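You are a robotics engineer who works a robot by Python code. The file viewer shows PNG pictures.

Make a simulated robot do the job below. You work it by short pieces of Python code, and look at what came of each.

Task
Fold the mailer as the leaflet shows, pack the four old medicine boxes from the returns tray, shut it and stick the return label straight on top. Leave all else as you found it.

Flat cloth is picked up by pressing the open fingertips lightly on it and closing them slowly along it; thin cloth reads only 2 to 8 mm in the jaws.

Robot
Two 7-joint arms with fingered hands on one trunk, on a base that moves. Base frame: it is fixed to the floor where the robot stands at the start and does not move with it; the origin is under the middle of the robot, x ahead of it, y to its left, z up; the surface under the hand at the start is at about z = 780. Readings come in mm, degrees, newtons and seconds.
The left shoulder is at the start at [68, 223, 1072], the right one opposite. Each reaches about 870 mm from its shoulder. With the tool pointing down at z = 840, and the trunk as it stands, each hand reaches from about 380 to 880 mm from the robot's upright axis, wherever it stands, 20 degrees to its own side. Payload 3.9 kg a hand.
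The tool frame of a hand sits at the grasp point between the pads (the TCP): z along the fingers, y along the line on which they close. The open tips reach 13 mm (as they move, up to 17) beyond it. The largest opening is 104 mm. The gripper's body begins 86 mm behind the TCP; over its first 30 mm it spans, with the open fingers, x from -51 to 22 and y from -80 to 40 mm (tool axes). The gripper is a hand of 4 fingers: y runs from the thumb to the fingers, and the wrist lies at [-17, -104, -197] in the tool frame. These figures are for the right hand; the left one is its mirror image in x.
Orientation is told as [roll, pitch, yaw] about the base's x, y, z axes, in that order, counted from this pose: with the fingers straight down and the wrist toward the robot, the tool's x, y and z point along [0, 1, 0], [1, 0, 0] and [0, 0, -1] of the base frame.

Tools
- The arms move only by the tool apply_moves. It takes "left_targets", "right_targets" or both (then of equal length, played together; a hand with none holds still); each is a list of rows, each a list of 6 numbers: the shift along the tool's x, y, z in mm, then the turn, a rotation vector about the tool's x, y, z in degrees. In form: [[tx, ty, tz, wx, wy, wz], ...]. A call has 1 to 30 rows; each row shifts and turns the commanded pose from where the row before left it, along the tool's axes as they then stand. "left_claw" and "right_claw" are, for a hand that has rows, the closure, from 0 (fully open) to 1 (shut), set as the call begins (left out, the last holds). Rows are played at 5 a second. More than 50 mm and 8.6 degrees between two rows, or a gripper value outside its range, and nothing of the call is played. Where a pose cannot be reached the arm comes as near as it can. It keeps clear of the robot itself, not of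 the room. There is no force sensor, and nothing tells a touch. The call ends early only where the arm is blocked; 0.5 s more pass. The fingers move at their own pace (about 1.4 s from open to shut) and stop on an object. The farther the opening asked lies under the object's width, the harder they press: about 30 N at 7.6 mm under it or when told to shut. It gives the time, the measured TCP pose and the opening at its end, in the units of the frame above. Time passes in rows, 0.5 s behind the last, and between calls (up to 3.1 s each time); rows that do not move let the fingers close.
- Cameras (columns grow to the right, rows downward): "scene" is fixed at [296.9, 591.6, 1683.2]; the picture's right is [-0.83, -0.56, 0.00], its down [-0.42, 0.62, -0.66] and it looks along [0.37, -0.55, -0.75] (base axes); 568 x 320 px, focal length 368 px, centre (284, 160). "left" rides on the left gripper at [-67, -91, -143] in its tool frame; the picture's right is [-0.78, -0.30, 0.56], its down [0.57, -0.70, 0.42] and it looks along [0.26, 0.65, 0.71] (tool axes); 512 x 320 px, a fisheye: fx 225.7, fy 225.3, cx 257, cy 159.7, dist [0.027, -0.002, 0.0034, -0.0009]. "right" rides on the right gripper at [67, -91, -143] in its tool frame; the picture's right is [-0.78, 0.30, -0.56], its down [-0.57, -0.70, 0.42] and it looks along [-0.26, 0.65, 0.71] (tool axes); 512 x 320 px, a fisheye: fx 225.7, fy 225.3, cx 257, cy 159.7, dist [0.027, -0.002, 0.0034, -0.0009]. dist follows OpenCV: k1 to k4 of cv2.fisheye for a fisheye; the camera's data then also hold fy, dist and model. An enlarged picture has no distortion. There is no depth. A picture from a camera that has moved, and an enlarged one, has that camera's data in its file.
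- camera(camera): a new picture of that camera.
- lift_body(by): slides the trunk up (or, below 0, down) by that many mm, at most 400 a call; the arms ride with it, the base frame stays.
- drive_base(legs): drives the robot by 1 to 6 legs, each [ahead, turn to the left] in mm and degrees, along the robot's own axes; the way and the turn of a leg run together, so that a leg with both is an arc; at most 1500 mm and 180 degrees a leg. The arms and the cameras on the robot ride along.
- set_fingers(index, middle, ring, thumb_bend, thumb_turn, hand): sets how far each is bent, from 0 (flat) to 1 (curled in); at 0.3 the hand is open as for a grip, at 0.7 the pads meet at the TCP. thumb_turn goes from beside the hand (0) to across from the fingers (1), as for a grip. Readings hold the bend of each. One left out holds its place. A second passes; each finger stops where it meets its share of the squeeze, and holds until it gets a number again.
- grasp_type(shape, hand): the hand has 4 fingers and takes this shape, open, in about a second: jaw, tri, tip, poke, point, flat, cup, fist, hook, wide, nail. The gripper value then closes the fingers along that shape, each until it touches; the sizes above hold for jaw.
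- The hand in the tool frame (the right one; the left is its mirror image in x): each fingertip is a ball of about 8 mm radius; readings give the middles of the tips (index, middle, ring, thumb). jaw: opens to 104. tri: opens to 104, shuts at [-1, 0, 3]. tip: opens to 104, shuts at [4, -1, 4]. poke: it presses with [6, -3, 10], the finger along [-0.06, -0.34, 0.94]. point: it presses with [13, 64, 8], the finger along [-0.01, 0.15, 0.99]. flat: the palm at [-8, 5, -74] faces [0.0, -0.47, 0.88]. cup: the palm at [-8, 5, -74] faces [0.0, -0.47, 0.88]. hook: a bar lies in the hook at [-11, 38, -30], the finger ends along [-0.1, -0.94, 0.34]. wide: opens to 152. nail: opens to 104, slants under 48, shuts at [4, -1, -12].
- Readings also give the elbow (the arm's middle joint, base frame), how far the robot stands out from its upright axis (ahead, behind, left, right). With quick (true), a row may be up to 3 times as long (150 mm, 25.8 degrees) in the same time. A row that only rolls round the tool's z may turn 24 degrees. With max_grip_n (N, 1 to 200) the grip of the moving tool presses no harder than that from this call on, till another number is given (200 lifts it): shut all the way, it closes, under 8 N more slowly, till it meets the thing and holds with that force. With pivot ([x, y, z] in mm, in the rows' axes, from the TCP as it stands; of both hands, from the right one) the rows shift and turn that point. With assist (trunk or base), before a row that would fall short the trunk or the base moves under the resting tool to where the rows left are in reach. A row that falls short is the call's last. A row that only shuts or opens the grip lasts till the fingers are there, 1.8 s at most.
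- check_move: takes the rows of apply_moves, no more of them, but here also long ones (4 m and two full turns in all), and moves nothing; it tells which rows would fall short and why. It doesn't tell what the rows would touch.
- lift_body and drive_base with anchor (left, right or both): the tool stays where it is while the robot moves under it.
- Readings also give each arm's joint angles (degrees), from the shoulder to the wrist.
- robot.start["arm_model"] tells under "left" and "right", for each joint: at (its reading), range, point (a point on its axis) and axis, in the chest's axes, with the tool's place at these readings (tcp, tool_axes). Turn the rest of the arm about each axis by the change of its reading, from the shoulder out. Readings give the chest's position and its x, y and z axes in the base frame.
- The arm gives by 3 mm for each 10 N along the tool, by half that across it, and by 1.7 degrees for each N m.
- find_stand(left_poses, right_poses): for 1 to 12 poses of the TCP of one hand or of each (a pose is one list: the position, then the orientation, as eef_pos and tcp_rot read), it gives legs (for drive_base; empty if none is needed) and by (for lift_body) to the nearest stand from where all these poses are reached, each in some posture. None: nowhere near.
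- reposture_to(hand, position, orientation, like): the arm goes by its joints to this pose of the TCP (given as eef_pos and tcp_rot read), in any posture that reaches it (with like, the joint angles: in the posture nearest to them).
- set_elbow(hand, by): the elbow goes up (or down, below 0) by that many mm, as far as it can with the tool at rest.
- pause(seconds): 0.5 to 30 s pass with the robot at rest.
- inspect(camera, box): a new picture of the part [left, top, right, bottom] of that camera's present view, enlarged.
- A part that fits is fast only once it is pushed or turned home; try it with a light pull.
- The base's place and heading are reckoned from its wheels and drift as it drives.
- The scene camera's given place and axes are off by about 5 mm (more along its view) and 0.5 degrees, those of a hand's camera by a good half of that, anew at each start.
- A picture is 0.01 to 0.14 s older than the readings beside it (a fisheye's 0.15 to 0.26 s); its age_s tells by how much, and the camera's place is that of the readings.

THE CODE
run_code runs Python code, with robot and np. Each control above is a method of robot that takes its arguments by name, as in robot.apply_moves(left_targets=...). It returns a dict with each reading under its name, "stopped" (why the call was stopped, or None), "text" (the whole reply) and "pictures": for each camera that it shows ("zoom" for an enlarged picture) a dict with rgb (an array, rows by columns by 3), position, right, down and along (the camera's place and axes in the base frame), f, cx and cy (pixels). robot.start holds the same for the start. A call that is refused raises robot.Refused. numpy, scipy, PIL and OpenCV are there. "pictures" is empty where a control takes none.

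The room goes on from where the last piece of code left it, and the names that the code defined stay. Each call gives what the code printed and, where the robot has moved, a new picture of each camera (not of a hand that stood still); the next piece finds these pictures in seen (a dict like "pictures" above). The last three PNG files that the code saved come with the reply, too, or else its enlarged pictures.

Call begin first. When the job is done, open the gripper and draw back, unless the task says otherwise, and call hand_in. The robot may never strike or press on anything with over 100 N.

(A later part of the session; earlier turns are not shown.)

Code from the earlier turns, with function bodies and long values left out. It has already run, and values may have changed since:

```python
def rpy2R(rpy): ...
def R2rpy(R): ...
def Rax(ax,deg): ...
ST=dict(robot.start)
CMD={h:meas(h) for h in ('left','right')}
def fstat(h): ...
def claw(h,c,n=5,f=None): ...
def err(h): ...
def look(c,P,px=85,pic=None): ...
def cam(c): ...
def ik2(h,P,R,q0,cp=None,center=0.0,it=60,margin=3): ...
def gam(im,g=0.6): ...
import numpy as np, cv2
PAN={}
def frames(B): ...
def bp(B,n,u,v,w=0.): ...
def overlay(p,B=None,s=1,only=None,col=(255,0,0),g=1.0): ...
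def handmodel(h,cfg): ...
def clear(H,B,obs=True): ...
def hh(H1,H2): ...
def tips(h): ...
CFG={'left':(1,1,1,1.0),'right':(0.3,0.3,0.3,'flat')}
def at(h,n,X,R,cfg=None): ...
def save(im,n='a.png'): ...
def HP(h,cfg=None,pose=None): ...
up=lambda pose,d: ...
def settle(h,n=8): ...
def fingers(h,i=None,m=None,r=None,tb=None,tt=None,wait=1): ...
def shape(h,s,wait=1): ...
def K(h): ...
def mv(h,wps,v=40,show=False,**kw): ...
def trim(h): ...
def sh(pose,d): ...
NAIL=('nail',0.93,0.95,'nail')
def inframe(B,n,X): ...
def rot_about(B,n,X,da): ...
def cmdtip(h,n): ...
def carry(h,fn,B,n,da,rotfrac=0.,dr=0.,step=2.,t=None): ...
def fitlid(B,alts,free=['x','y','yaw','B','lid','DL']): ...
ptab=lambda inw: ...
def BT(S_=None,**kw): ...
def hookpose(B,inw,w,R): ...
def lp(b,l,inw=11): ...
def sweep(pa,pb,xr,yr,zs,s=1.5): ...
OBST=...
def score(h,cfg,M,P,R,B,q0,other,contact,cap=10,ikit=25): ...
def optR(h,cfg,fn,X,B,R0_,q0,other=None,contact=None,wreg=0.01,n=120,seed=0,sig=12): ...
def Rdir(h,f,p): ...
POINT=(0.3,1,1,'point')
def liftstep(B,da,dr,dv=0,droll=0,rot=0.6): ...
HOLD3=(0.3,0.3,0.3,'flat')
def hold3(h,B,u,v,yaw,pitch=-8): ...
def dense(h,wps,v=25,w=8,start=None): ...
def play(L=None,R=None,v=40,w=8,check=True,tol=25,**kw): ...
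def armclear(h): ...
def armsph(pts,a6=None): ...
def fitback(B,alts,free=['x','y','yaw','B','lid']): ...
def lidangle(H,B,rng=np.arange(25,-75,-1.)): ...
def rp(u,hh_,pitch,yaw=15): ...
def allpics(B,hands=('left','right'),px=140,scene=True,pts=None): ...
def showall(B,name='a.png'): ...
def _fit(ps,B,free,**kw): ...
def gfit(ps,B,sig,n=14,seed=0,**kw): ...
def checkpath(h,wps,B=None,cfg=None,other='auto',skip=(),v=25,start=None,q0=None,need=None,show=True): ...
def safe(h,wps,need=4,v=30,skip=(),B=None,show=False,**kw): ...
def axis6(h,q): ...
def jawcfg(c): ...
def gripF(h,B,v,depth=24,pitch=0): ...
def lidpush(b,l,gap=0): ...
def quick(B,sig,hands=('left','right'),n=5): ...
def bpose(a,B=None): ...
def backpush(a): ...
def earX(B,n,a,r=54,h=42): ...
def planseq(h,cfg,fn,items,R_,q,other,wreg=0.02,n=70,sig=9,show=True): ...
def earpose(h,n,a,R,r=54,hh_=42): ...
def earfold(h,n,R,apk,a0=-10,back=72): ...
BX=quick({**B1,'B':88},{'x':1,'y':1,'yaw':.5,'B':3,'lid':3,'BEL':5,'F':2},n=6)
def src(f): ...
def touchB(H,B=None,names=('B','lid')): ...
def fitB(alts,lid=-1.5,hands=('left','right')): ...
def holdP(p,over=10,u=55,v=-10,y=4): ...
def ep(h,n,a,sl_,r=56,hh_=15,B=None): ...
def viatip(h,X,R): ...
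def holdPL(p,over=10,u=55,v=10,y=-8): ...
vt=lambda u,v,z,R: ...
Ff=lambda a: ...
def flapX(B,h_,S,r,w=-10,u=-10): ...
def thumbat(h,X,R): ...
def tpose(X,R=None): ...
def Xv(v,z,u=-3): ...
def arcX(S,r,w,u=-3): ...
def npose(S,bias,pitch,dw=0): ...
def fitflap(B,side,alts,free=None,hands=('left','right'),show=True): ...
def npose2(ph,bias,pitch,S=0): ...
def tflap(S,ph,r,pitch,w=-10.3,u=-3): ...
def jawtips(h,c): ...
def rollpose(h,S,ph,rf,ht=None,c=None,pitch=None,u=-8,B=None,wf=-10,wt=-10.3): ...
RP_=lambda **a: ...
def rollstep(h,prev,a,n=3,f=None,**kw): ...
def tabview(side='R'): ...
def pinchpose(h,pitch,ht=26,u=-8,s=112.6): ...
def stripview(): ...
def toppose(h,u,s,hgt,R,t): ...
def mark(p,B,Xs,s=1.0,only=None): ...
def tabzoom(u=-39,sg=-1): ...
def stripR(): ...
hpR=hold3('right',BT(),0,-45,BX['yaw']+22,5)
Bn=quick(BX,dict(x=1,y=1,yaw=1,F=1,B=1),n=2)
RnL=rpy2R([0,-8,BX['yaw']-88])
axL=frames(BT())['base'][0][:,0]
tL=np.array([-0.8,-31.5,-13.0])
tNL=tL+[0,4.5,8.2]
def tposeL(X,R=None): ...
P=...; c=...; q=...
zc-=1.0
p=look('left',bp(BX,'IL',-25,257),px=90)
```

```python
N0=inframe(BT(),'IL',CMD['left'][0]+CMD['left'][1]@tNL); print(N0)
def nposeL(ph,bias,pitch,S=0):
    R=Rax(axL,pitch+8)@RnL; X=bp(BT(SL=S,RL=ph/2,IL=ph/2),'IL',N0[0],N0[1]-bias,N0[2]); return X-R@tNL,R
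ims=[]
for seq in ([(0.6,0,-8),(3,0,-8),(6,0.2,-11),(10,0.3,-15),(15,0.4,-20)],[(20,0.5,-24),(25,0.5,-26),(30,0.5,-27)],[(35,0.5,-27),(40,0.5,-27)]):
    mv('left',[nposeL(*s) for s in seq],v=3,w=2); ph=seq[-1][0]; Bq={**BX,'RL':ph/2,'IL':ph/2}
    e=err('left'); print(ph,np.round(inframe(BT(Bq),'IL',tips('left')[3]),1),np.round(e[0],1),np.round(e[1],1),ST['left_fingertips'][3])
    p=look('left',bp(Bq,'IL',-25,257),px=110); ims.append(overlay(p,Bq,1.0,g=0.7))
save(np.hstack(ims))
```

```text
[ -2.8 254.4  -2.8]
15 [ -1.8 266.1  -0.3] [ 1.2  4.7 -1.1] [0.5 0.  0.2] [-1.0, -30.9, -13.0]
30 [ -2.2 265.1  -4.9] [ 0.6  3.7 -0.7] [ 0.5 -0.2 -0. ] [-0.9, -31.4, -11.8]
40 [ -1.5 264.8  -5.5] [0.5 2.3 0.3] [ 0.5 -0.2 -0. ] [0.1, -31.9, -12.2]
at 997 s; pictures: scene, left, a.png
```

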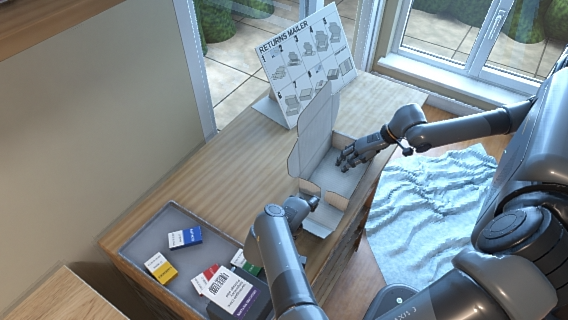

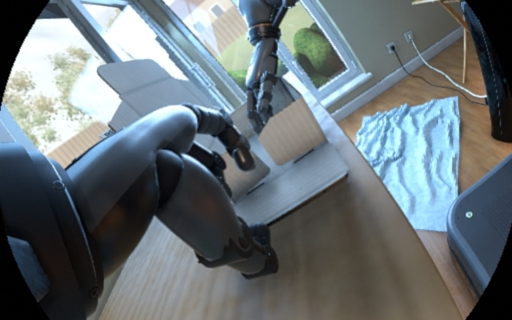

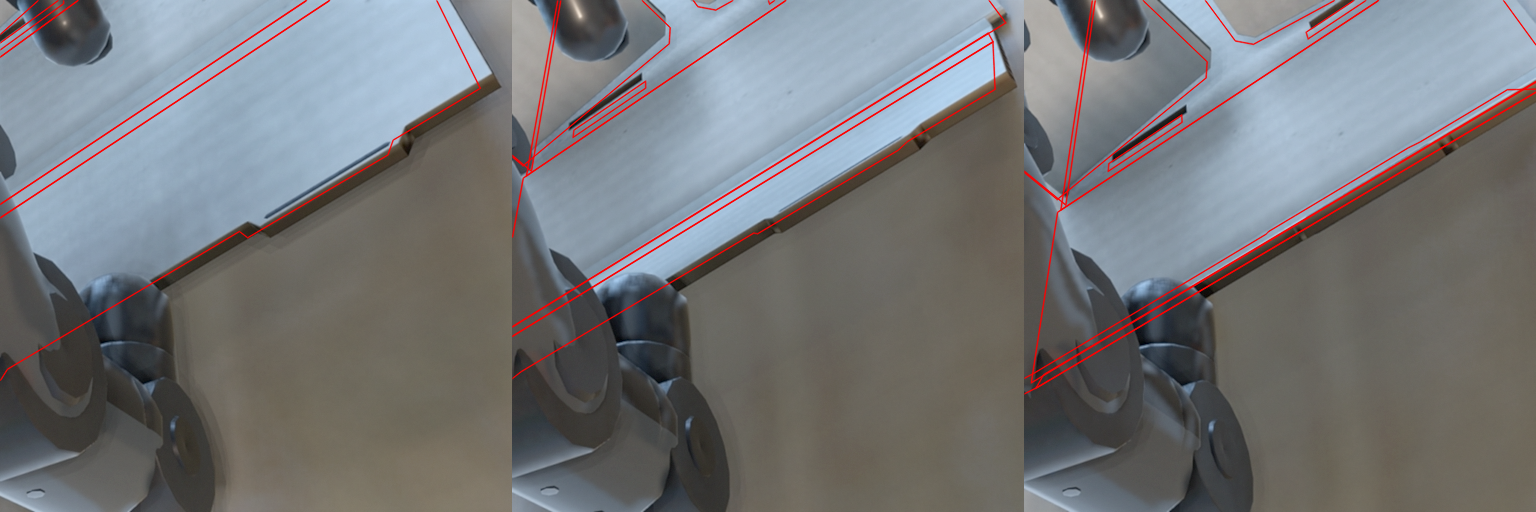

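```python
ims=[]
for seq in ([(45,0.8,-27),(50,0.9,-27),(55,1,-27),(60,1,-27)],[(65,1,-26),(70,1,-25),(75,1,-24)],[(80,1,-23),(85,1,-22)]):
    mv('left',[nposeL(*s) for s in seq],v=4,w=2); ph=seq[-1][0]; Bq={**BX,'RL':ph/2,'IL':ph/2}
    e=err('left'); print(ph,np.round(inframe(BT(Bq),'IL',tips('left')[3]),1),np.round(e[0],1),np.round(e[1],1),ST['left_fingertips'][3])
    p=look('left',bp(Bq,'IL',-35,237),px=130); ims.append(overlay(p,Bq,1.0,g=.7))
Bn=fitflap(BX,'L',[(12,68),(5,75),(0,80),(20,50)]); showall(Bn)
print(np.round(inframe(BT(Bn),'IL',tips('left')[3]),1))
save(np.hstack(ims),'b.png')
```

```text
60 [ -1.5 265.4  -7.4] [0.7 2.4 2.2] [ 0.5 -0.2 -0.1] [-0.2, -31.2, -13.2]
75 [ -2.7 263.9  -8.1] [-0.5  0.5  2.8] [ 0.1 -0.2 -0.3] [-0.2, -31.2, -13.2]
85 [ -3.  259.1 -10.7] [-0.6  0.9 -0.2] [-0.2 -0.2 -0.3] [-0.4, -31.9, -12.5]
fit {'x': 570.27, 'y': -107.61, 'yaw': 3.57, 'SL': 7.55, 'IL': 41.08} med res 0.55 {'T': 49, 'DR': 31, 'F': 82, 'DL': 29, 'BER': 19, 'SR': 7, 'IR': 25, 'base': 35, 'FEL': 85, 'SL': 40, 'IL': 69, 'BEL': 57, 'FER': 8} bend 75.1
[ -2.1 250.9 -11.6]
at 1002 s; pictures: scene, left, a.png, b.png
```

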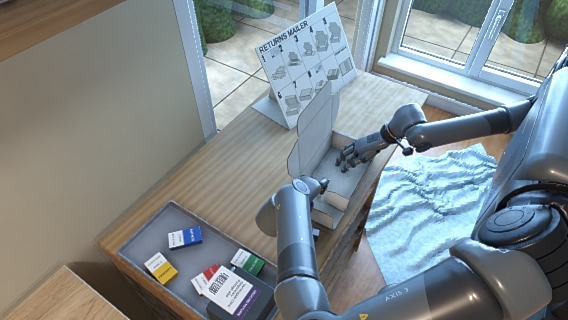

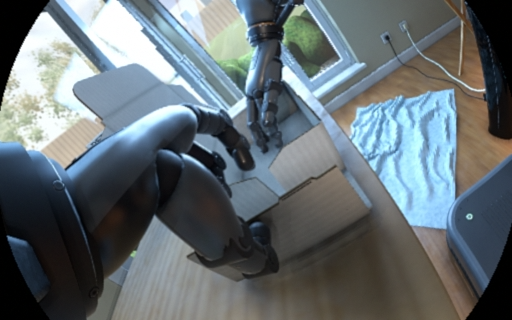

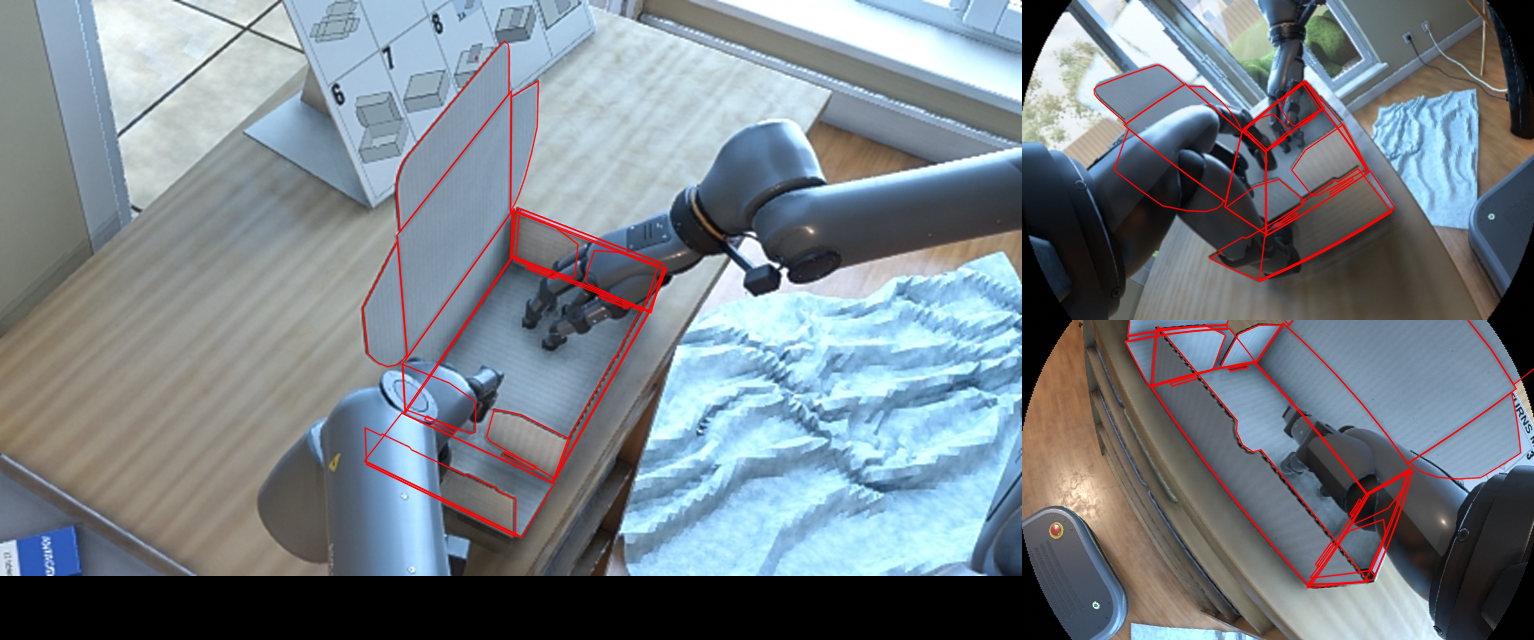

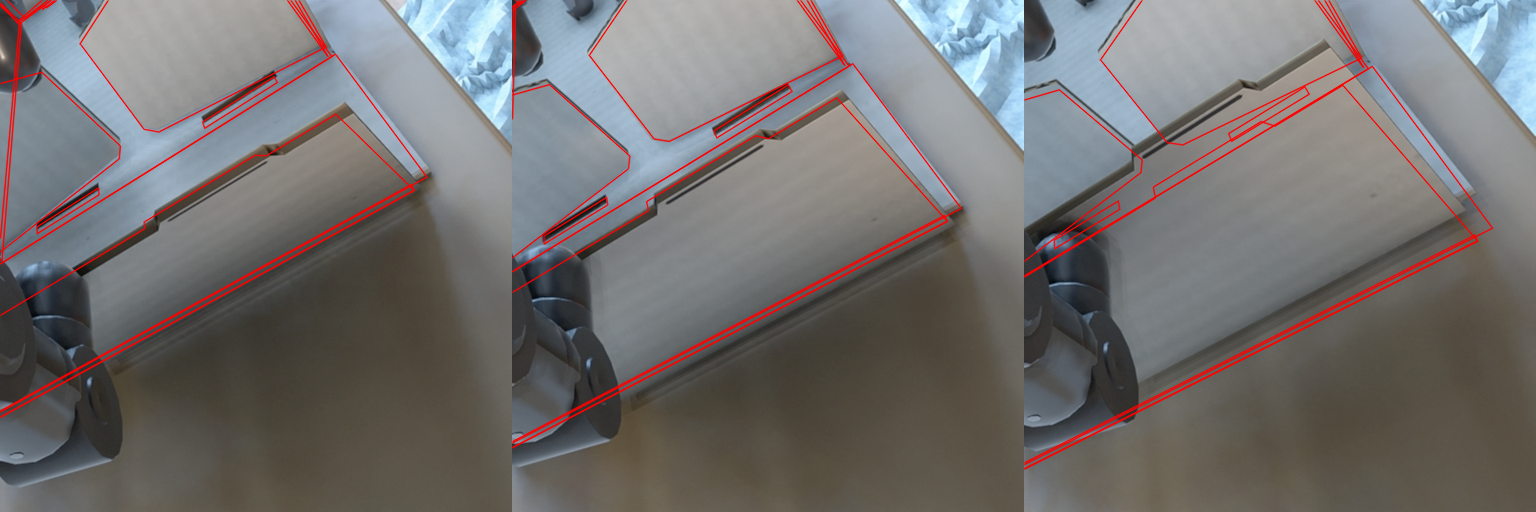

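```python
BX.update({k:Bn[k] for k in('x','y','yaw','SL','RL','IL')})
print(np.round(inframe(BT(),'IL',CMD['left'][0]+CMD['left'][1]@tL),1))
def tflapL(S,ph,r,pitch,w=-10.5,u=-3):
    return tposeL(bp(BT(SL=S,RL=ph/2,IL=ph/2),'IL',u,(190.6+r),w),Rax(axL,pitch+8)@RnL)
for S,ph,r,pt in [(45,73,56,-21),(90,70,53,-13)]:
    P=tflapL(S,ph,r,pt); H=HP('left',pose=P); c=clear(H,BT(SL=S,RL=ph/2,IL=ph/2)); print(S,ph,'hh',round(hh(H,HP('right'))),sorted([(round(d),a) for a,d in c.items()])[:4])
mv('left',[tflapL(S,np.interp(S,[8,45],[75,73]),np.interp(S,[8,45],[59,55]),-22) for S in np.arange(9,46,3)],v=6,show=True)
Bn=fitflap(BX,'L',[(45,73),(38,85),(30,95),(50,62)]); showall(Bn)
print(np.round(inframe(BT(Bn),'IL',tips('left')[3]),1))
```

```text
[ -2.1 251.7 -10.3]
45 73 hh 99 [(0, ('thumb', 'IL')), (16, ('middle', 'IL')), (17, ('ring', 'IL')), (38, ('index', 'IL'))]
90 70 hh 35 [(0, ('thumb', 'IL')), (21, ('middle', 'IL')), (25, ('ring', 'IL')), (25, ('thumb', 'RL'))]
left at [561.8   6.3 889.6] [ -0.4 -22.3 -85.1] err [-0.1  0.6  0.7] [-0.3 -0.1 -0.3] q [ 49.  57. -70. 110. 111. -27. -52.]
fit {'x': 570.57, 'y': -107.18, 'yaw': 3.45, 'SL': 41.99, 'IL': 26.83} med res 0.37 {'T': 50, 'DR': 32, 'F': 78, 'DL': 22, 'BER': 20, 'SR': 4, 'IR': 26, 'base': 30, 'FEL': 29, 'SL': 34, 'IL': 47, 'FER': 1, 'BEL': 38} bend 74.3
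[ -4.4 249.3  -9.3]
at 1005 s; pictures: scene, left, a.png
```

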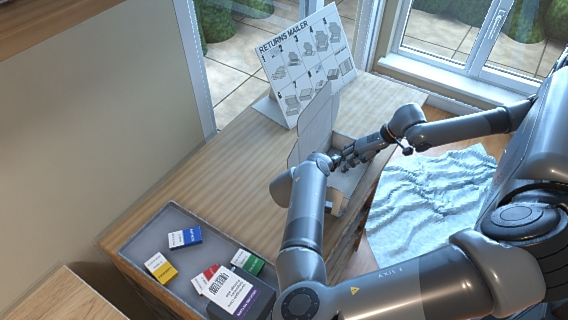

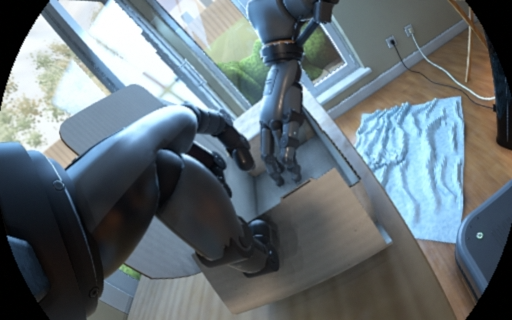

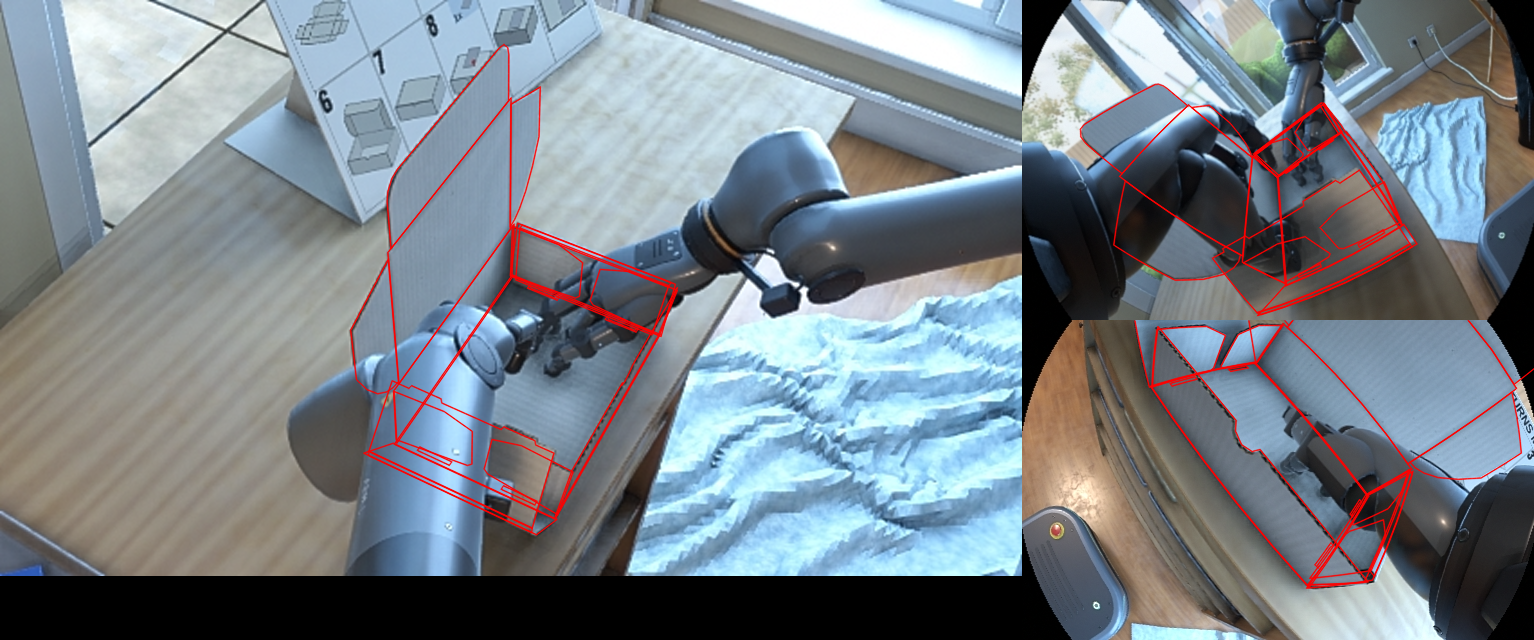

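```python
BX.update({k:Bn[k] for k in('x','y','yaw')})
mv('left',[tflapL(S,np.interp(S,[45,90],[72,68]),np.interp(S,[45,90],[55,53]),np.interp(S,[45,90],[-21,-13])) for S in np.arange(48,91,3)],v=6,show=True)
Bp=fitflap(BX,'L',[(88,70),(84,76),(78,88),(70,100)]); a1=overlay(cam('left'),Bp,1.0)
print(np.round(inframe(BT(Bp),'IL',tips('left')[3]),1))
w=[tflapL(S,ph,55,-14) for S,ph in [(84,64),(78,58),(72,53),(66,48),(60,43),(54,38),(51,34)]]
mv('left',w,v=10); c=CMD['left']
mv('left',[sh(c,[0,4,25]),sh(c,[0,15,60]),sh(c,[0,40,70])],v=20,show=True)
Bn=fitflap(BX,'L',[(55,40),(60,35),(50,45),(50,35)]); showall(Bn); save(a1,'b.png')
```

```text
left at [566.4 -73.5 878.1] [ -0.2 -13.  -84.9] err [-1.   1.  -0.3] [-0.   0.  -0.1] q [ 64.  43. -86. 106.  83. -23. -18.]
fit {'x': 570.39, 'y': -107.41, 'yaw': 3.64, 'SL': 63.34, 'IL': 53.83} med res 0.34 {'T': 49, 'DR': 33, 'F': 81, 'BER': 15, 'SR': 5, 'IR': 10, 'FEL': 18, 'SL': 30, 'IL': 33, 'base': 21, 'BEL': 30} bend 103.8
[ -2.9 272.7 -18.8]
left at [559.7  75.8 960.5] [ -0.1 -14.2 -85. ] err [-1.1  1.6  0.9] [-0.2 -0.1 -0.1] q [ 59.  73. -71. 121. 114. -34. -45.]
fit {'x': 569.99, 'y': -108.38, 'yaw': 3.82, 'SL': 33.43, 'IL': 68.19} med res 0.55 {'T': 50, 'DR': 33, 'F': 90, 'DL': 8, 'BER': 25, 'SR': 5, 'IR': 31, 'base': 31, 'FEL': 47, 'BEL': 47, 'SL': 30, 'IL': 33, 'FER': 1} bend 85.7
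at 1013 s; pictures: scene, left, a.png, b.png
```

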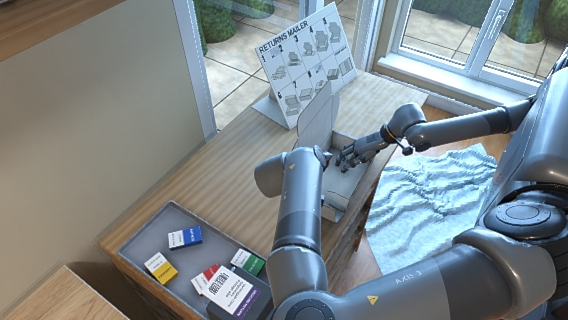

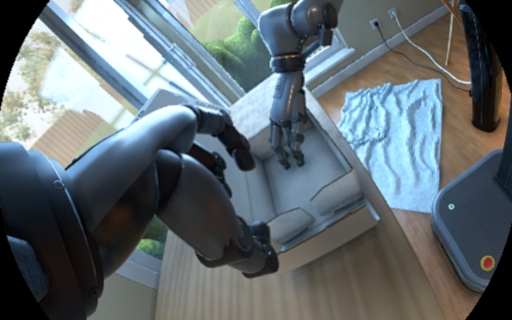

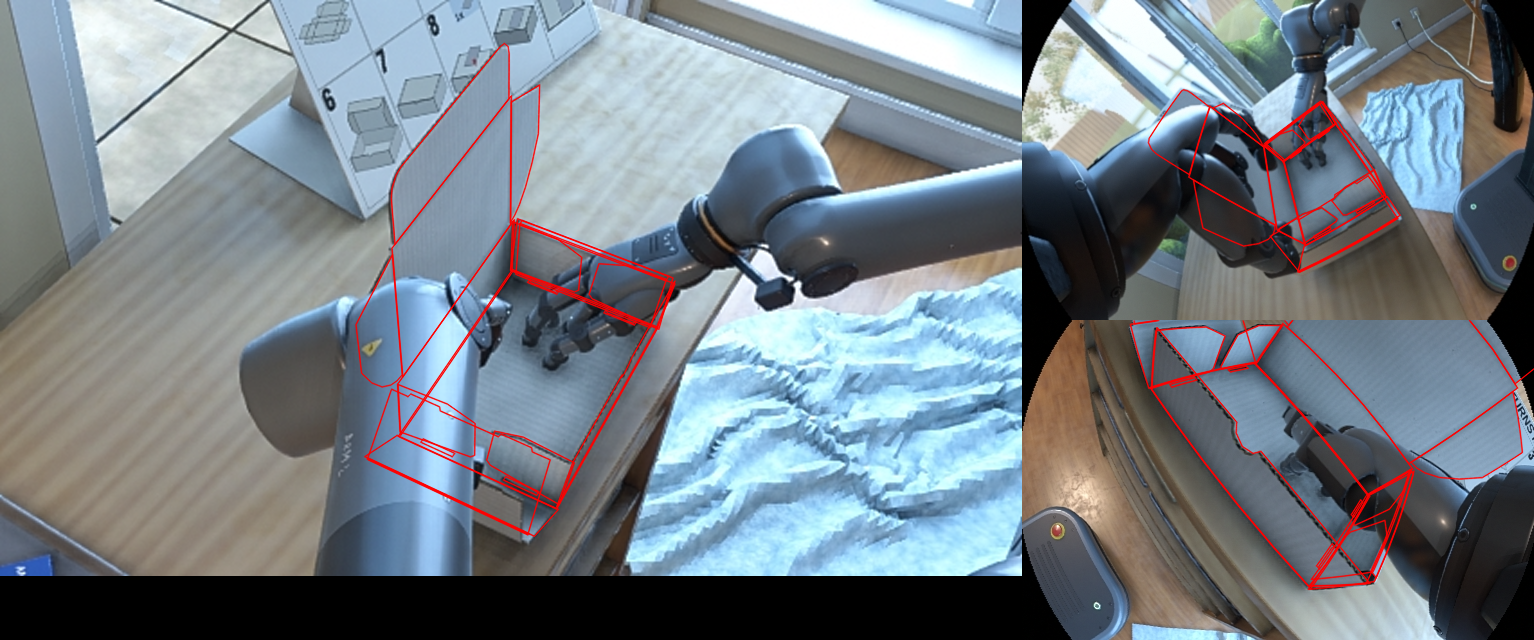

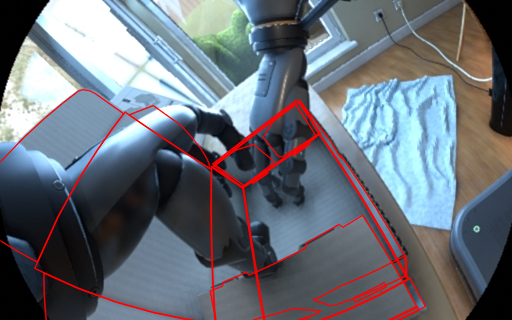

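```python
c=CMD['left']
safe('left',[(np.array([600,190,930.]),rpy2R([0,-14,-80]))],need=10,v=30,show=True)
Bn=fitflap(BX,'L',[(20,45),(25,55),(30,45),(30,65),(35,55),(15,60),(25,35),(40,45)],free=['x','y','yaw','SL','IL']); showall(Bn)
save(np.hstack([overlay(look('left',bp(Bn,'RL',-60,187),px=130),Bn,1.2,g=.7),overlay(look('right',bp(Bn,'RL',-30,187),px=130),Bn,1.2,g=.7)]),'b.png')
```

```text
left path: ik 0.0 margin 24 j2 69 hh 199 | ring/DL 50@1 middle/DL 63@2 index/DL 73@3 ring/lid 82@0 palm/DL 83@0 of 8
left at [598.6 190.  930.1] [  0.3 -14.1 -80.4] err [-1.4  0.   0.1] [-0.  -0.3 -0.3] q [ 48.  78. -62. 107. 129. -42. -67.]
fit {'x': 570.15, 'y': -106.02, 'yaw': 3.43, 'SL': 30.42, 'IL': 21.92} med res 0.54 {'T': 50, 'DR': 35, 'F': 105, 'BEL': 89, 'DL': 45, 'BER': 40, 'SR': 19, 'IR': 52, 'base': 57, 'FEL': 86, 'SL': 41, 'IL': 79, 'FER': 5} bend 49.4
at 1015 s; pictures: scene, left, a.png, b.png
```

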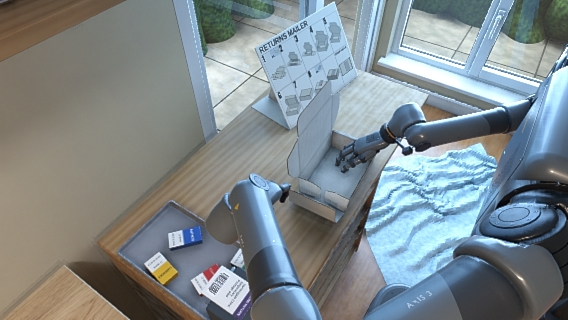

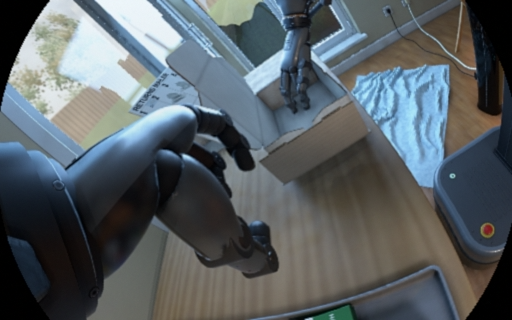

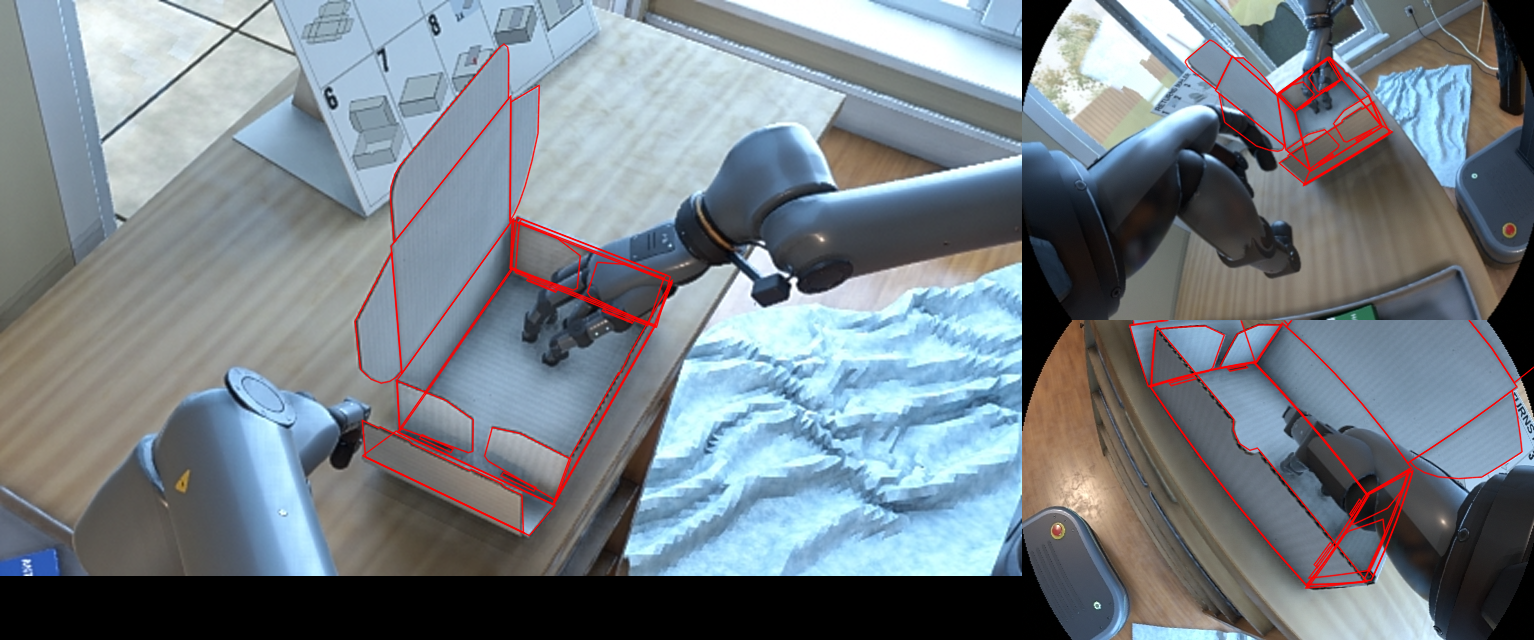

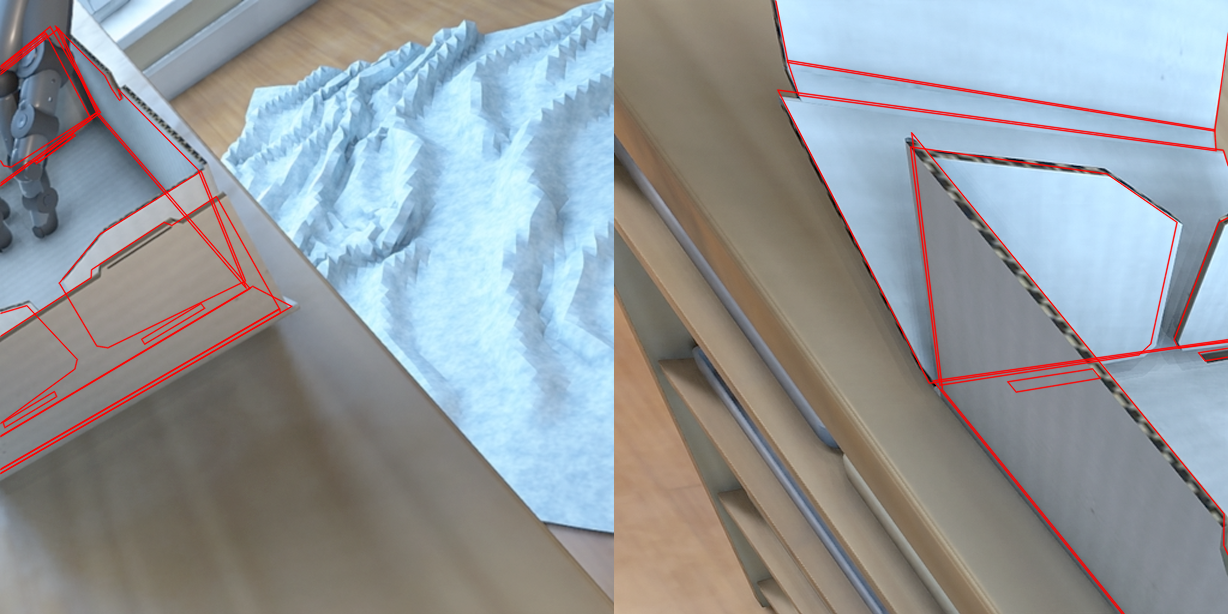

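```python
BX.update({k:Bn[k] for k in('x','y','yaw','SL','RL','IL')})
shape('left','jaw'); claw('left',0.3,n=6,f=8); settle('left'); CFG['left']=jawcfg(0.3); fstat('left')
LP_=lambda **a: rollpose('left',**a)[0]
p0=LP_(S=30,ph=49,rf=40,c=.3,pitch=-24,wf=-26)
safe('left',[up(p0,50),p0],need=5,v=20,show=True); trim('left')
seq=[(30,49,40,-24),(36,52,40,-24),(42,55,40,-24),(48,58,40,-24),(54,61,40,-24),(60,64,40,-24),(66,66,40,-24)]
w=[LP_(S=S,ph=ph,rf=rf,c=.3,pitch=pt) for S,ph,rf,pt in seq]
mv('left',w,v=7,show=True); fstat('left')
Bn=fitflap(BX,'L',[(66,66),(60,76),(54,86),(70,60)]); showall(Bn)
print(np.round([inframe(BT(Bn),'IL',t) for t in tips('left')[:3]],1),np.round(inframe(BT(Bn),'SL',tips('left')[3]),1))
```

```text
left w 73.8 bend [0.42, 0.42, 0.42, 0.41, 0.99] tips [[-10.5, 44.1, 4.0], [11.3, 45.3, 3.6], [32.6, 44.1, 0.9], [-0.8, -45.2, 2.7]]
left path: ik 0.0 margin 34 j2 70 hh 197 | middle/IL 11@8 index/IL 13@7 ring/IL 14@7 thumb/table 32@9 middle/RL 39@9 of 9
left at [548.1 146.  841.3] [  0.1 -24.  -86.4] err [ 1.1 -0.3  0.4] [ 0.  -0.1  0.2] q [ 35.  68. -60. 101. 137. -42. -89.]
left at [551.2  58.1 871.2] [  0.1 -24.2 -86.9] err [-1.1  0.1 -0.5] [-0.2 -0.1 -0.3] q [ 44.  62. -67. 108. 128. -32. -73.]
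left w 73.7 bend [0.42, 0.42, 0.42, 0.41, 0.99] tips [[-10.5, 44.1, 4.0], [10.6, 43.4, 2.8], [32.6, 44.1, 0.9], [-0.8, -45.2, 2.7]]
fit {'x': 570.24, 'y': -106.45, 'yaw': 3.45, 'SL': 63.68, 'IL': 35.65} med res 0.45 {'T': 50, 'DR': 33, 'F': 68, 'IL': 49, 'DL': 31, 'BER': 16, 'SR': 7, 'IR': 23, 'base': 14, 'FEL': 23, 'SL': 39, 'FER': 1, 'BEL': 28} bend 68.7
[[-19.9 232.1  -9.5]
 [  1.3 232.  -10.8]
 [ 23.2 233.5 -12.2]] [ -9.7 217.2 -51.1]
at 1028 s; pictures: scene, left, a.png
```

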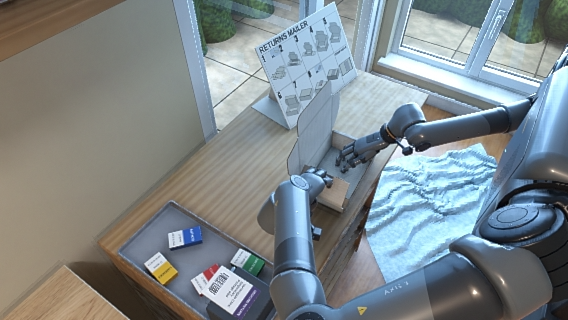

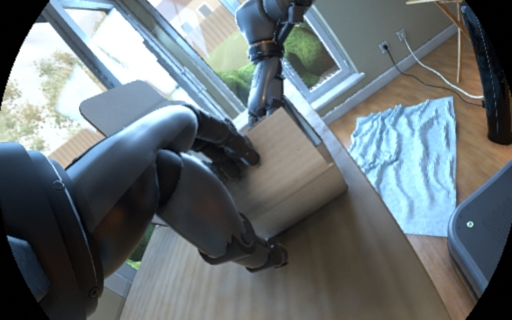

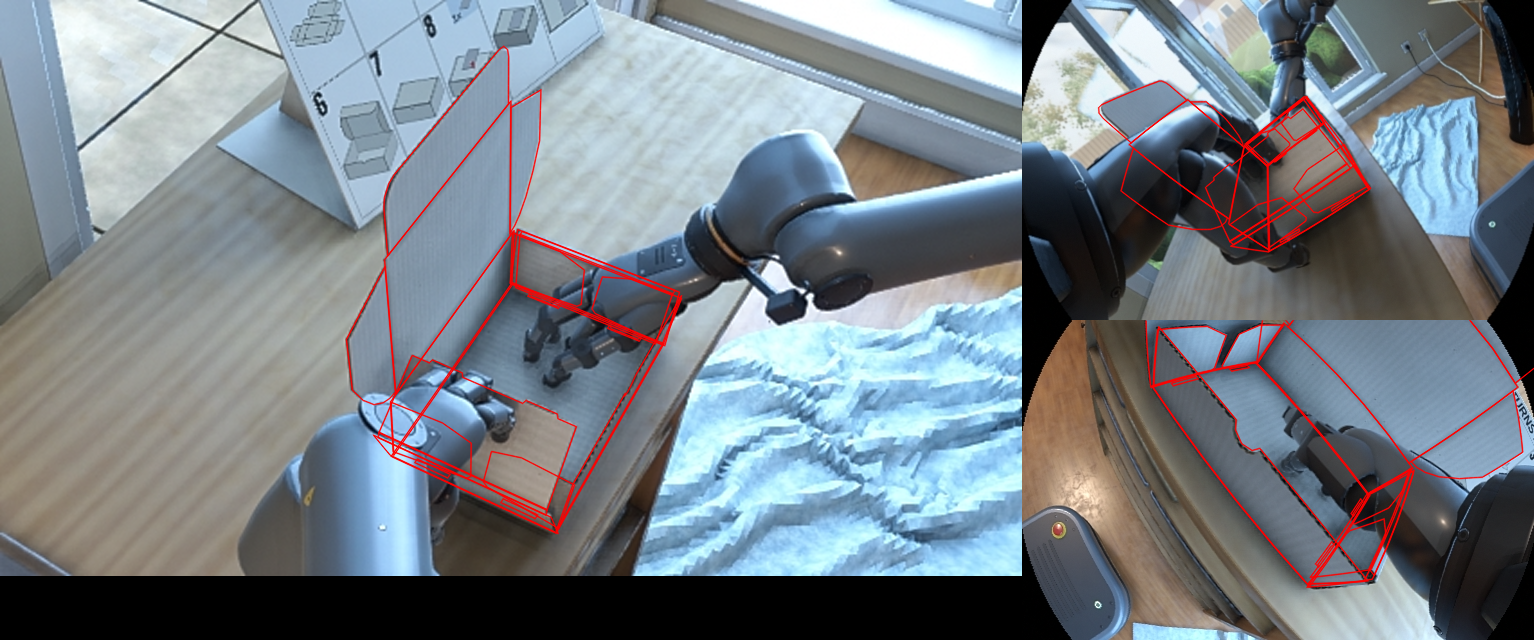

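```python
BX.update({k:Bn[k] for k in('x','y','yaw')})
seq=[(71,67,41,-24),(76,68,41,-24),(81,69,42,-24),(86,70,43,-24),(90,72,44,-24),(91,78,45,-24),(91,84,46,-24)]
w=[LP_(S=S,ph=ph,rf=rf,c=.3,pitch=pt) for S,ph,rf,pt in seq]
mv('left',w,v=7,show=True); fstat('left')
Bn=fitflap(BX,'L',[(90,82),(84,92),(78,100),(70,110)]); showall(Bn)
print(np.round([inframe(BT(Bn),'IL',t) for t in tips('left')[:3]],1),np.round(inframe(BT(Bn),'SL',tips('left')[3]),1))
```

```text
left at [554.8   1.3 853.2] [  0.1 -24.2 -87. ] err [-1.   1.1 -0. ] [-0.2 -0.1 -0.4] q [ 49.  54. -74. 105. 122. -26. -67.]
left w 74.5 bend [0.42, 0.41, 0.42, 0.41, 0.99] tips [[-10.5, 44.1, 4.0], [11.2, 44.6, 4.2], [32.6, 44.1, 0.9], [-0.8, -45.2, 2.7]]
fit {'x': 570.4, 'y': -105.94, 'yaw': 3.56, 'SL': 90.03, 'IL': 43.25} med res 0.37 {'T': 49, 'DR': 32, 'F': 68, 'IL': 80, 'DL': 25, 'BER': 15, 'SR': 7, 'IR': 23, 'base': 25, 'FEL': 8, 'SL': 28, 'FER': 1, 'BEL': 19} bend 84.2
[[-19.8 236.7  -9.2]
 [  1.9 237.5  -9.2]
 [ 23.3 236.2 -12.2]] [ -9.3 166.4 -33.7]
at 1031 s; pictures: scene, left, a.png
```

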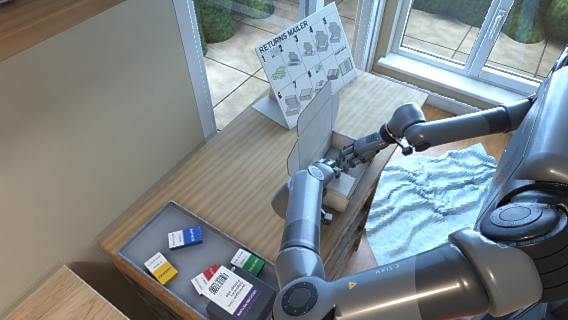

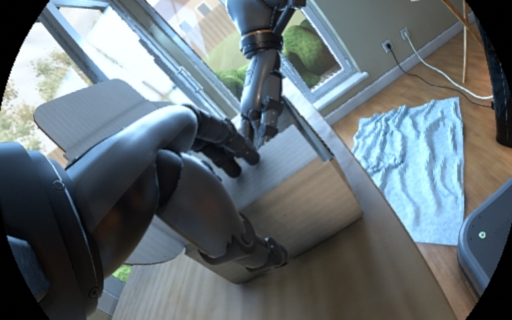

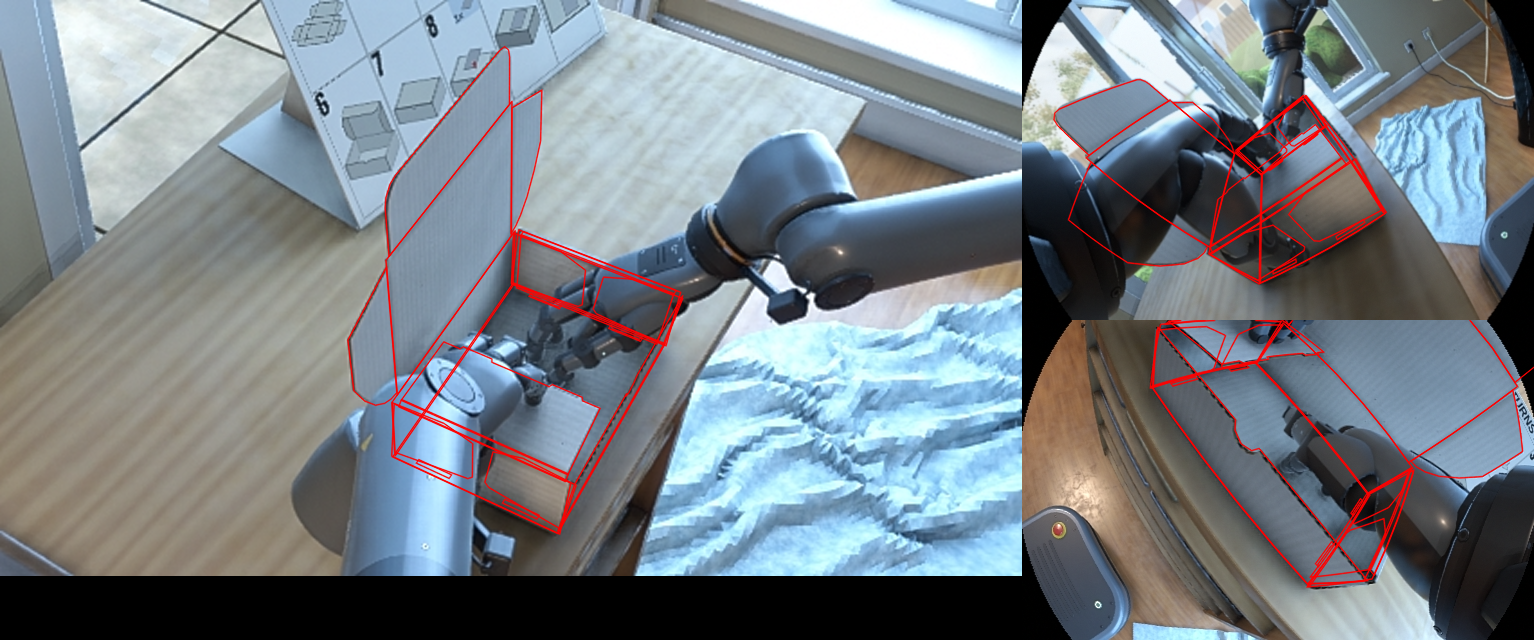

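```python
BX.update({k:Bn[k] for k in('x','y','yaw')})
for a,u in [(dict(S=90,ph=88,rf=47,ht=54,wt=-20),-8),(dict(S=90,ph=96,rf=48,ht=53,wt=-12),-6),(dict(S=90,ph=108,rf=49,ht=50,wt=-11),-2),(dict(S=90,ph=122,rf=50,ht=46,wt=-10.5),3),(dict(S=90,ph=135,rf=50,ht=42,wt=-10.3),8),(dict(S=90,ph=148,rf=49,ht=35,wt=-10.3),12),(dict(S=90,ph=160,rf=48,ht=30,wt=-10.3),14)]:
    rollstep('left',None,a,u=u)
fstat('left'); print(ST['left_joint angles'])
z1=look('right',bp(BX,'base',-10,100,25),px=110)['rgb']; z3=look('left',bp(BX,'base',-60,112,60),px=100)['rgb']
save(np.hstack([gam(z1),gam(z3)]))
```

```text
{'S': 90, 'ph': 88, 'rf': 47, 'ht': 54, 'wt': -20} c 0.43 pitch -24 w 59.3 [-0.2  0.5  1.1] [-0.2 -0.2 -0.5]
{'S': 90, 'ph': 96, 'rf': 48, 'ht': 53, 'wt': -12} c 0.50 pitch -21 w 52.8 [-3.   2.  -0.5] [-0.1  0.1 -0.4]
{'S': 90, 'ph': 108, 'rf': 49, 'ht': 50, 'wt': -11} c 0.52 pitch -15 w 50.5 [-2.3  0.7  2.5] [-0.2 -0.  -0.4]
{'S': 90, 'ph': 122, 'rf': 50, 'ht': 46, 'wt': -10.5} c 0.56 pitch -7 w 46.4 [-2.3  0.8  0.4] [-0.2 -0.  -0.3]
{'S': 90, 'ph': 135, 'rf': 50, 'ht': 42, 'wt': -10.3} c 0.61 pitch -1 w 35.6 [-1.4  2.1  0.3] [-0.1  0.2 -0.3]
{'S': 90, 'ph': 148, 'rf': 49, 'ht': 35, 'wt': -10.3} c 0.69 pitch -0 w 30.2 [-2.4  2.2 -0.2] [ 0.2  0.2 -0.3]
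{'S': 90, 'ph': 160, 'rf': 48, 'ht': 30, 'wt': -10.3} c 0.77 pitch 1 w 24.9 [-2.4  2.2 -0.8] [-0.1 -0.  -0.1]
left w 24.9 bend [0.63, 0.62, 0.61, 0.61, 1.0] tips [[-8.0, 18.1, 2.9], [10.8, 18.9, 3.1], [31.6, 20.1, -0.4], [-0.2, -17.6, 2.4]]
[81.1, 40.1, -110.4, 99.0, 100.0, -16.2, -25.2]
at 1039 s; pictures: scene, left, a.png
```

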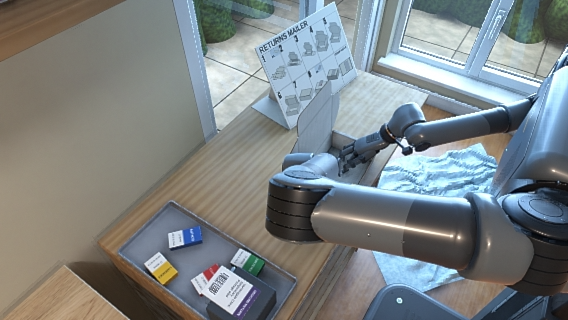

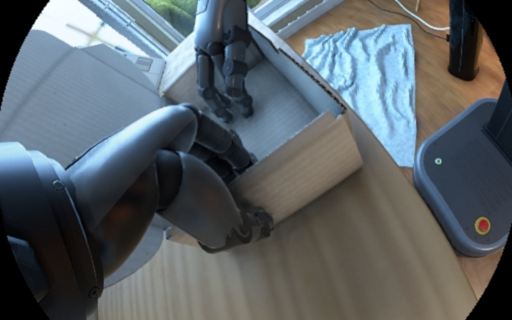

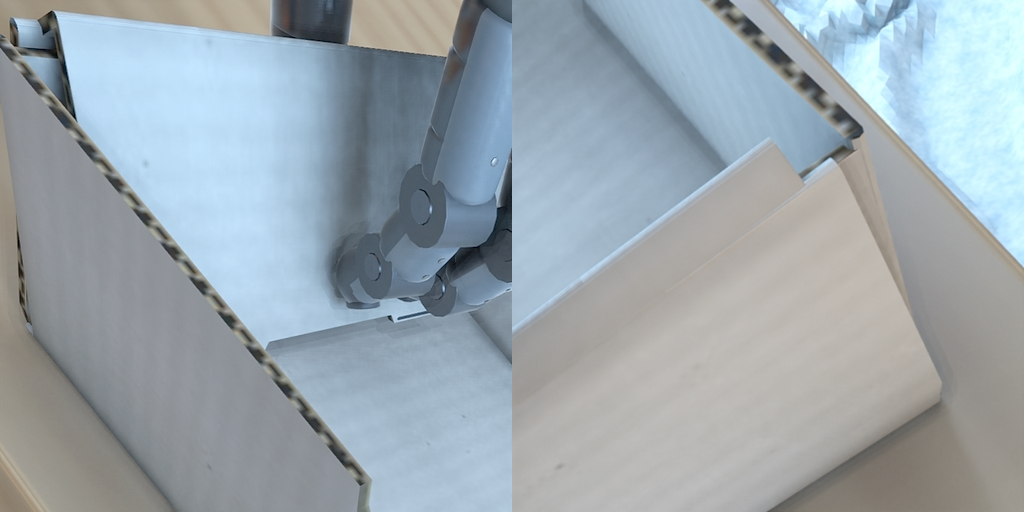

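```python
rollstep('left',None,dict(S=90,ph=170,rf=47,ht=27,wt=-10.3),u=14)
mv('left',[pinchpose('left',2,25,u=14)],v=4)
claw('left',1.0,n=7,f=10); fstat('left'); CFG['left']=jawcfg(0.92); print(err('left'))
BX.update(SL=90,RL=72,IL=108,FEL=90,BEL=90)
z1=look('right',bp(BX,'base',20,105,15),px=70)['rgb']
M=handmodel('right',POINT); q=np.array(ST['right_joint angles']); HL=HP('left')
for ul in (-45,-55):
  for r0 in ([0,12,25],[0,12,45],[0,12,65],[0,0,45],[0,0,65],[-10,5,70]):
    R=rpy2R(r0); P,R=at('right','index',bp(BT(),'base',ul,108,78),R,POINT)
    p,qq,info=score('right',POINT,M,P,R,BT(),q,HL,{'index':2},ikit=60)
    print(ul,r0,info,np.round(qq))
save(gam(z1))
```

```text
{'S': 90, 'ph': 170, 'rf': 47, 'ht': 27, 'wt': -10.3} c 0.85 pitch 2 w 22.4 [-2.5  1.1  0.4] [-0.4 -0.  -0.2]
left w 12.7 bend [0.67, 0.67, 0.64, 0.65, 1.0] tips [[-7.9, 12.8, 3.6], [11.6, 12.3, 3.2], [30.7, 15.7, 0.3], [0.5, -11.7, 2.3]]
(array([-2.8,  0.4, -0.3]), array([-0.1, -0.2, -0.2]))
-45 [0, 12, 25] ((np.float64(9.5), 'index_tip', 'RL'), 31, np.float64(0.0), 12) [ 18.  42. -59. 132.  18. -83.  50.]
-45 [0, 12, 45] ((np.float64(9.5), 'index_tip', 'RL'), 27, np.float64(0.0), 13) [ 26.  52. -60. 131.  34. -71.  32.]
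-45 [0, 12, 65] ((np.float64(9.5), 'index_tip', 'RL'), 11, np.float64(0.0), 17) [ 32.  54. -60. 127.  50. -65.   8.]
-45 [0, 0, 45] ((np.float64(9.5), 'index_tip', 'RL'), 34, np.float64(0.0), 11) [ 10.  52. -54. 133.  21. -57.  27.]
-45 [0, 0, 65] ((np.float64(9.5), 'index_tip', 'RL'), 17, np.float64(0.0), 16) [ 19.  56. -53. 128.  47. -51.   0.]
-45 [-10, 5, 70] ((np.float64(9.5), 'index_tip', 'RL'), 15, np.float64(0.0), 14) [ 22.  55. -57. 130.  37. -58.  -1.]
-55 [0, 12, 25] ((np.float64(9.5), 'index_tip', 'RL'), 41, np.float64(0.0), 11) [ 16.  42. -59. 133.  16. -83.  49.]
-55 [0, 12, 45] ((np.float64(9.5), 'index_tip', 'RL'), 35, np.float64(0.0), 11) [ 24.  52. -60. 133.  32. -71.  32.]
-55 [0, 12, 65] ((np.float64(9.5), 'index_tip', 'RL'), 18, np.float64(0.0), 15) [ 31.  55. -60. 129.  49. -65.   9.]
-55 [0, 0, 45] ((np.float64(9.5), 'index_tip', 'RL'), 42, np.float64(0.0), 10) [  9.  52. -55. 134.  19. -57.  27.]
-55 [0, 0, 65] ((np.float64(9.5), 'index_tip', 'RL'), 24, np.float64(0.0), 14) [ 18.  57. -53. 130.  46. -51.   1.]
-55 [-10, 5, 70] ((np.float64(9.5), 'index_tip', 'RL'), 23, np.float64(0.0), 12) [ 20.  55. -57. 132.  35. -58.  -0.]
at 1043 s; pictures: scene, left, a.png
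```

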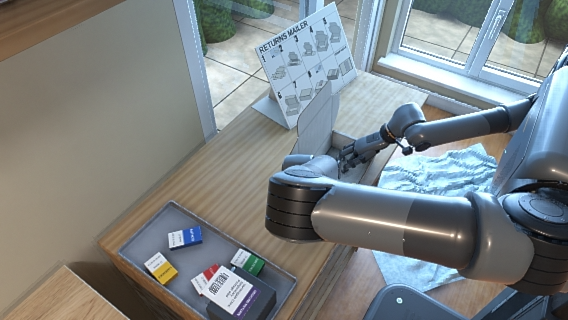

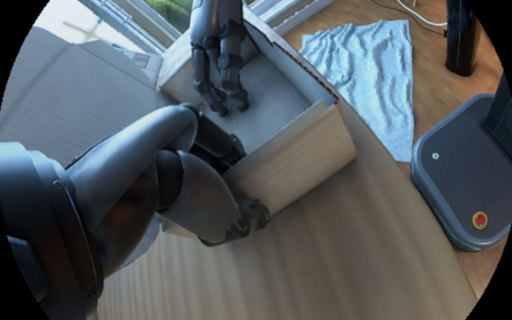

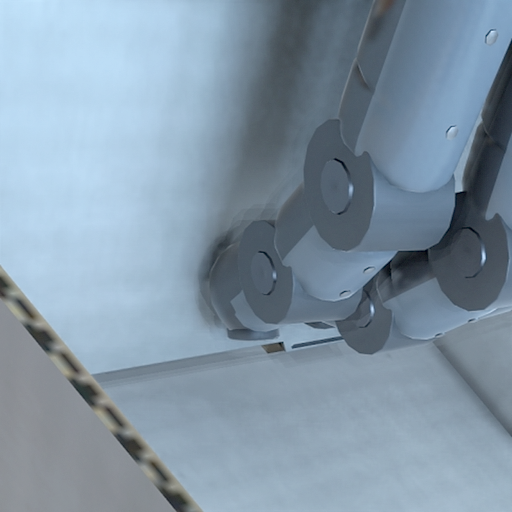

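```python
claw('left',1.0,n=3,f=7)
mv('right',[up(hpR,10)],v=6)
pu=hold3('right',BT(),15,-15,BX['yaw']+32,5)
safe('right',[up(hpR,35),up(pu,80)],need=4,v=20,show=True)
shape('right','point'); CFG['right']=POINT; fstat('right')
Bn=quick(BX,dict(x=1,y=1,yaw=1,F=1,B=1),n=2); showall(Bn)
save(gam(look('right',bp(BX,'base',-25,109,15),px=70)['rgb']),'b.png')
```

```text
right path: ik 0.0 margin 13 j2 67 hh 48 | middle/base 22@0 ring/base 24@0 index/base 24@0 middle/table 24@0 ring/table 27@0 of 5
right at [ 531.2 -145.   878.8] [ 3.2  4.8 35.2] err [-0.6  0.8 -1.1] [-0.1 -0.3 -0.3] q [  3.  54. -33. 130.  38. -63.  19.]
right w 95.8 bend [0.3, 1.0, 1.0, 1.0, 0.87] tips [[11.9, 61.5, 0.0], [-11.3, -7.5, -55.4], [-29.4, -9.8, -61.3], [18.4, 30.6, -25.7]]
fit {'x': 571.88, 'y': -104.31, 'yaw': 2.97, 'F': 83.4, 'B': 86.62} med res 0.58 {'T': 62, 'DR': 65, 'F': 112, 'DL': 7, 'FER': 35, 'BER': 29, 'SR': 41, 'IR': 131, 'base': 56, 'FEL': 14, 'SL': 14, 'BEL': 6, 'IL': 13}
at 1049 s; pictures: scene, right, a.png, b.png
```

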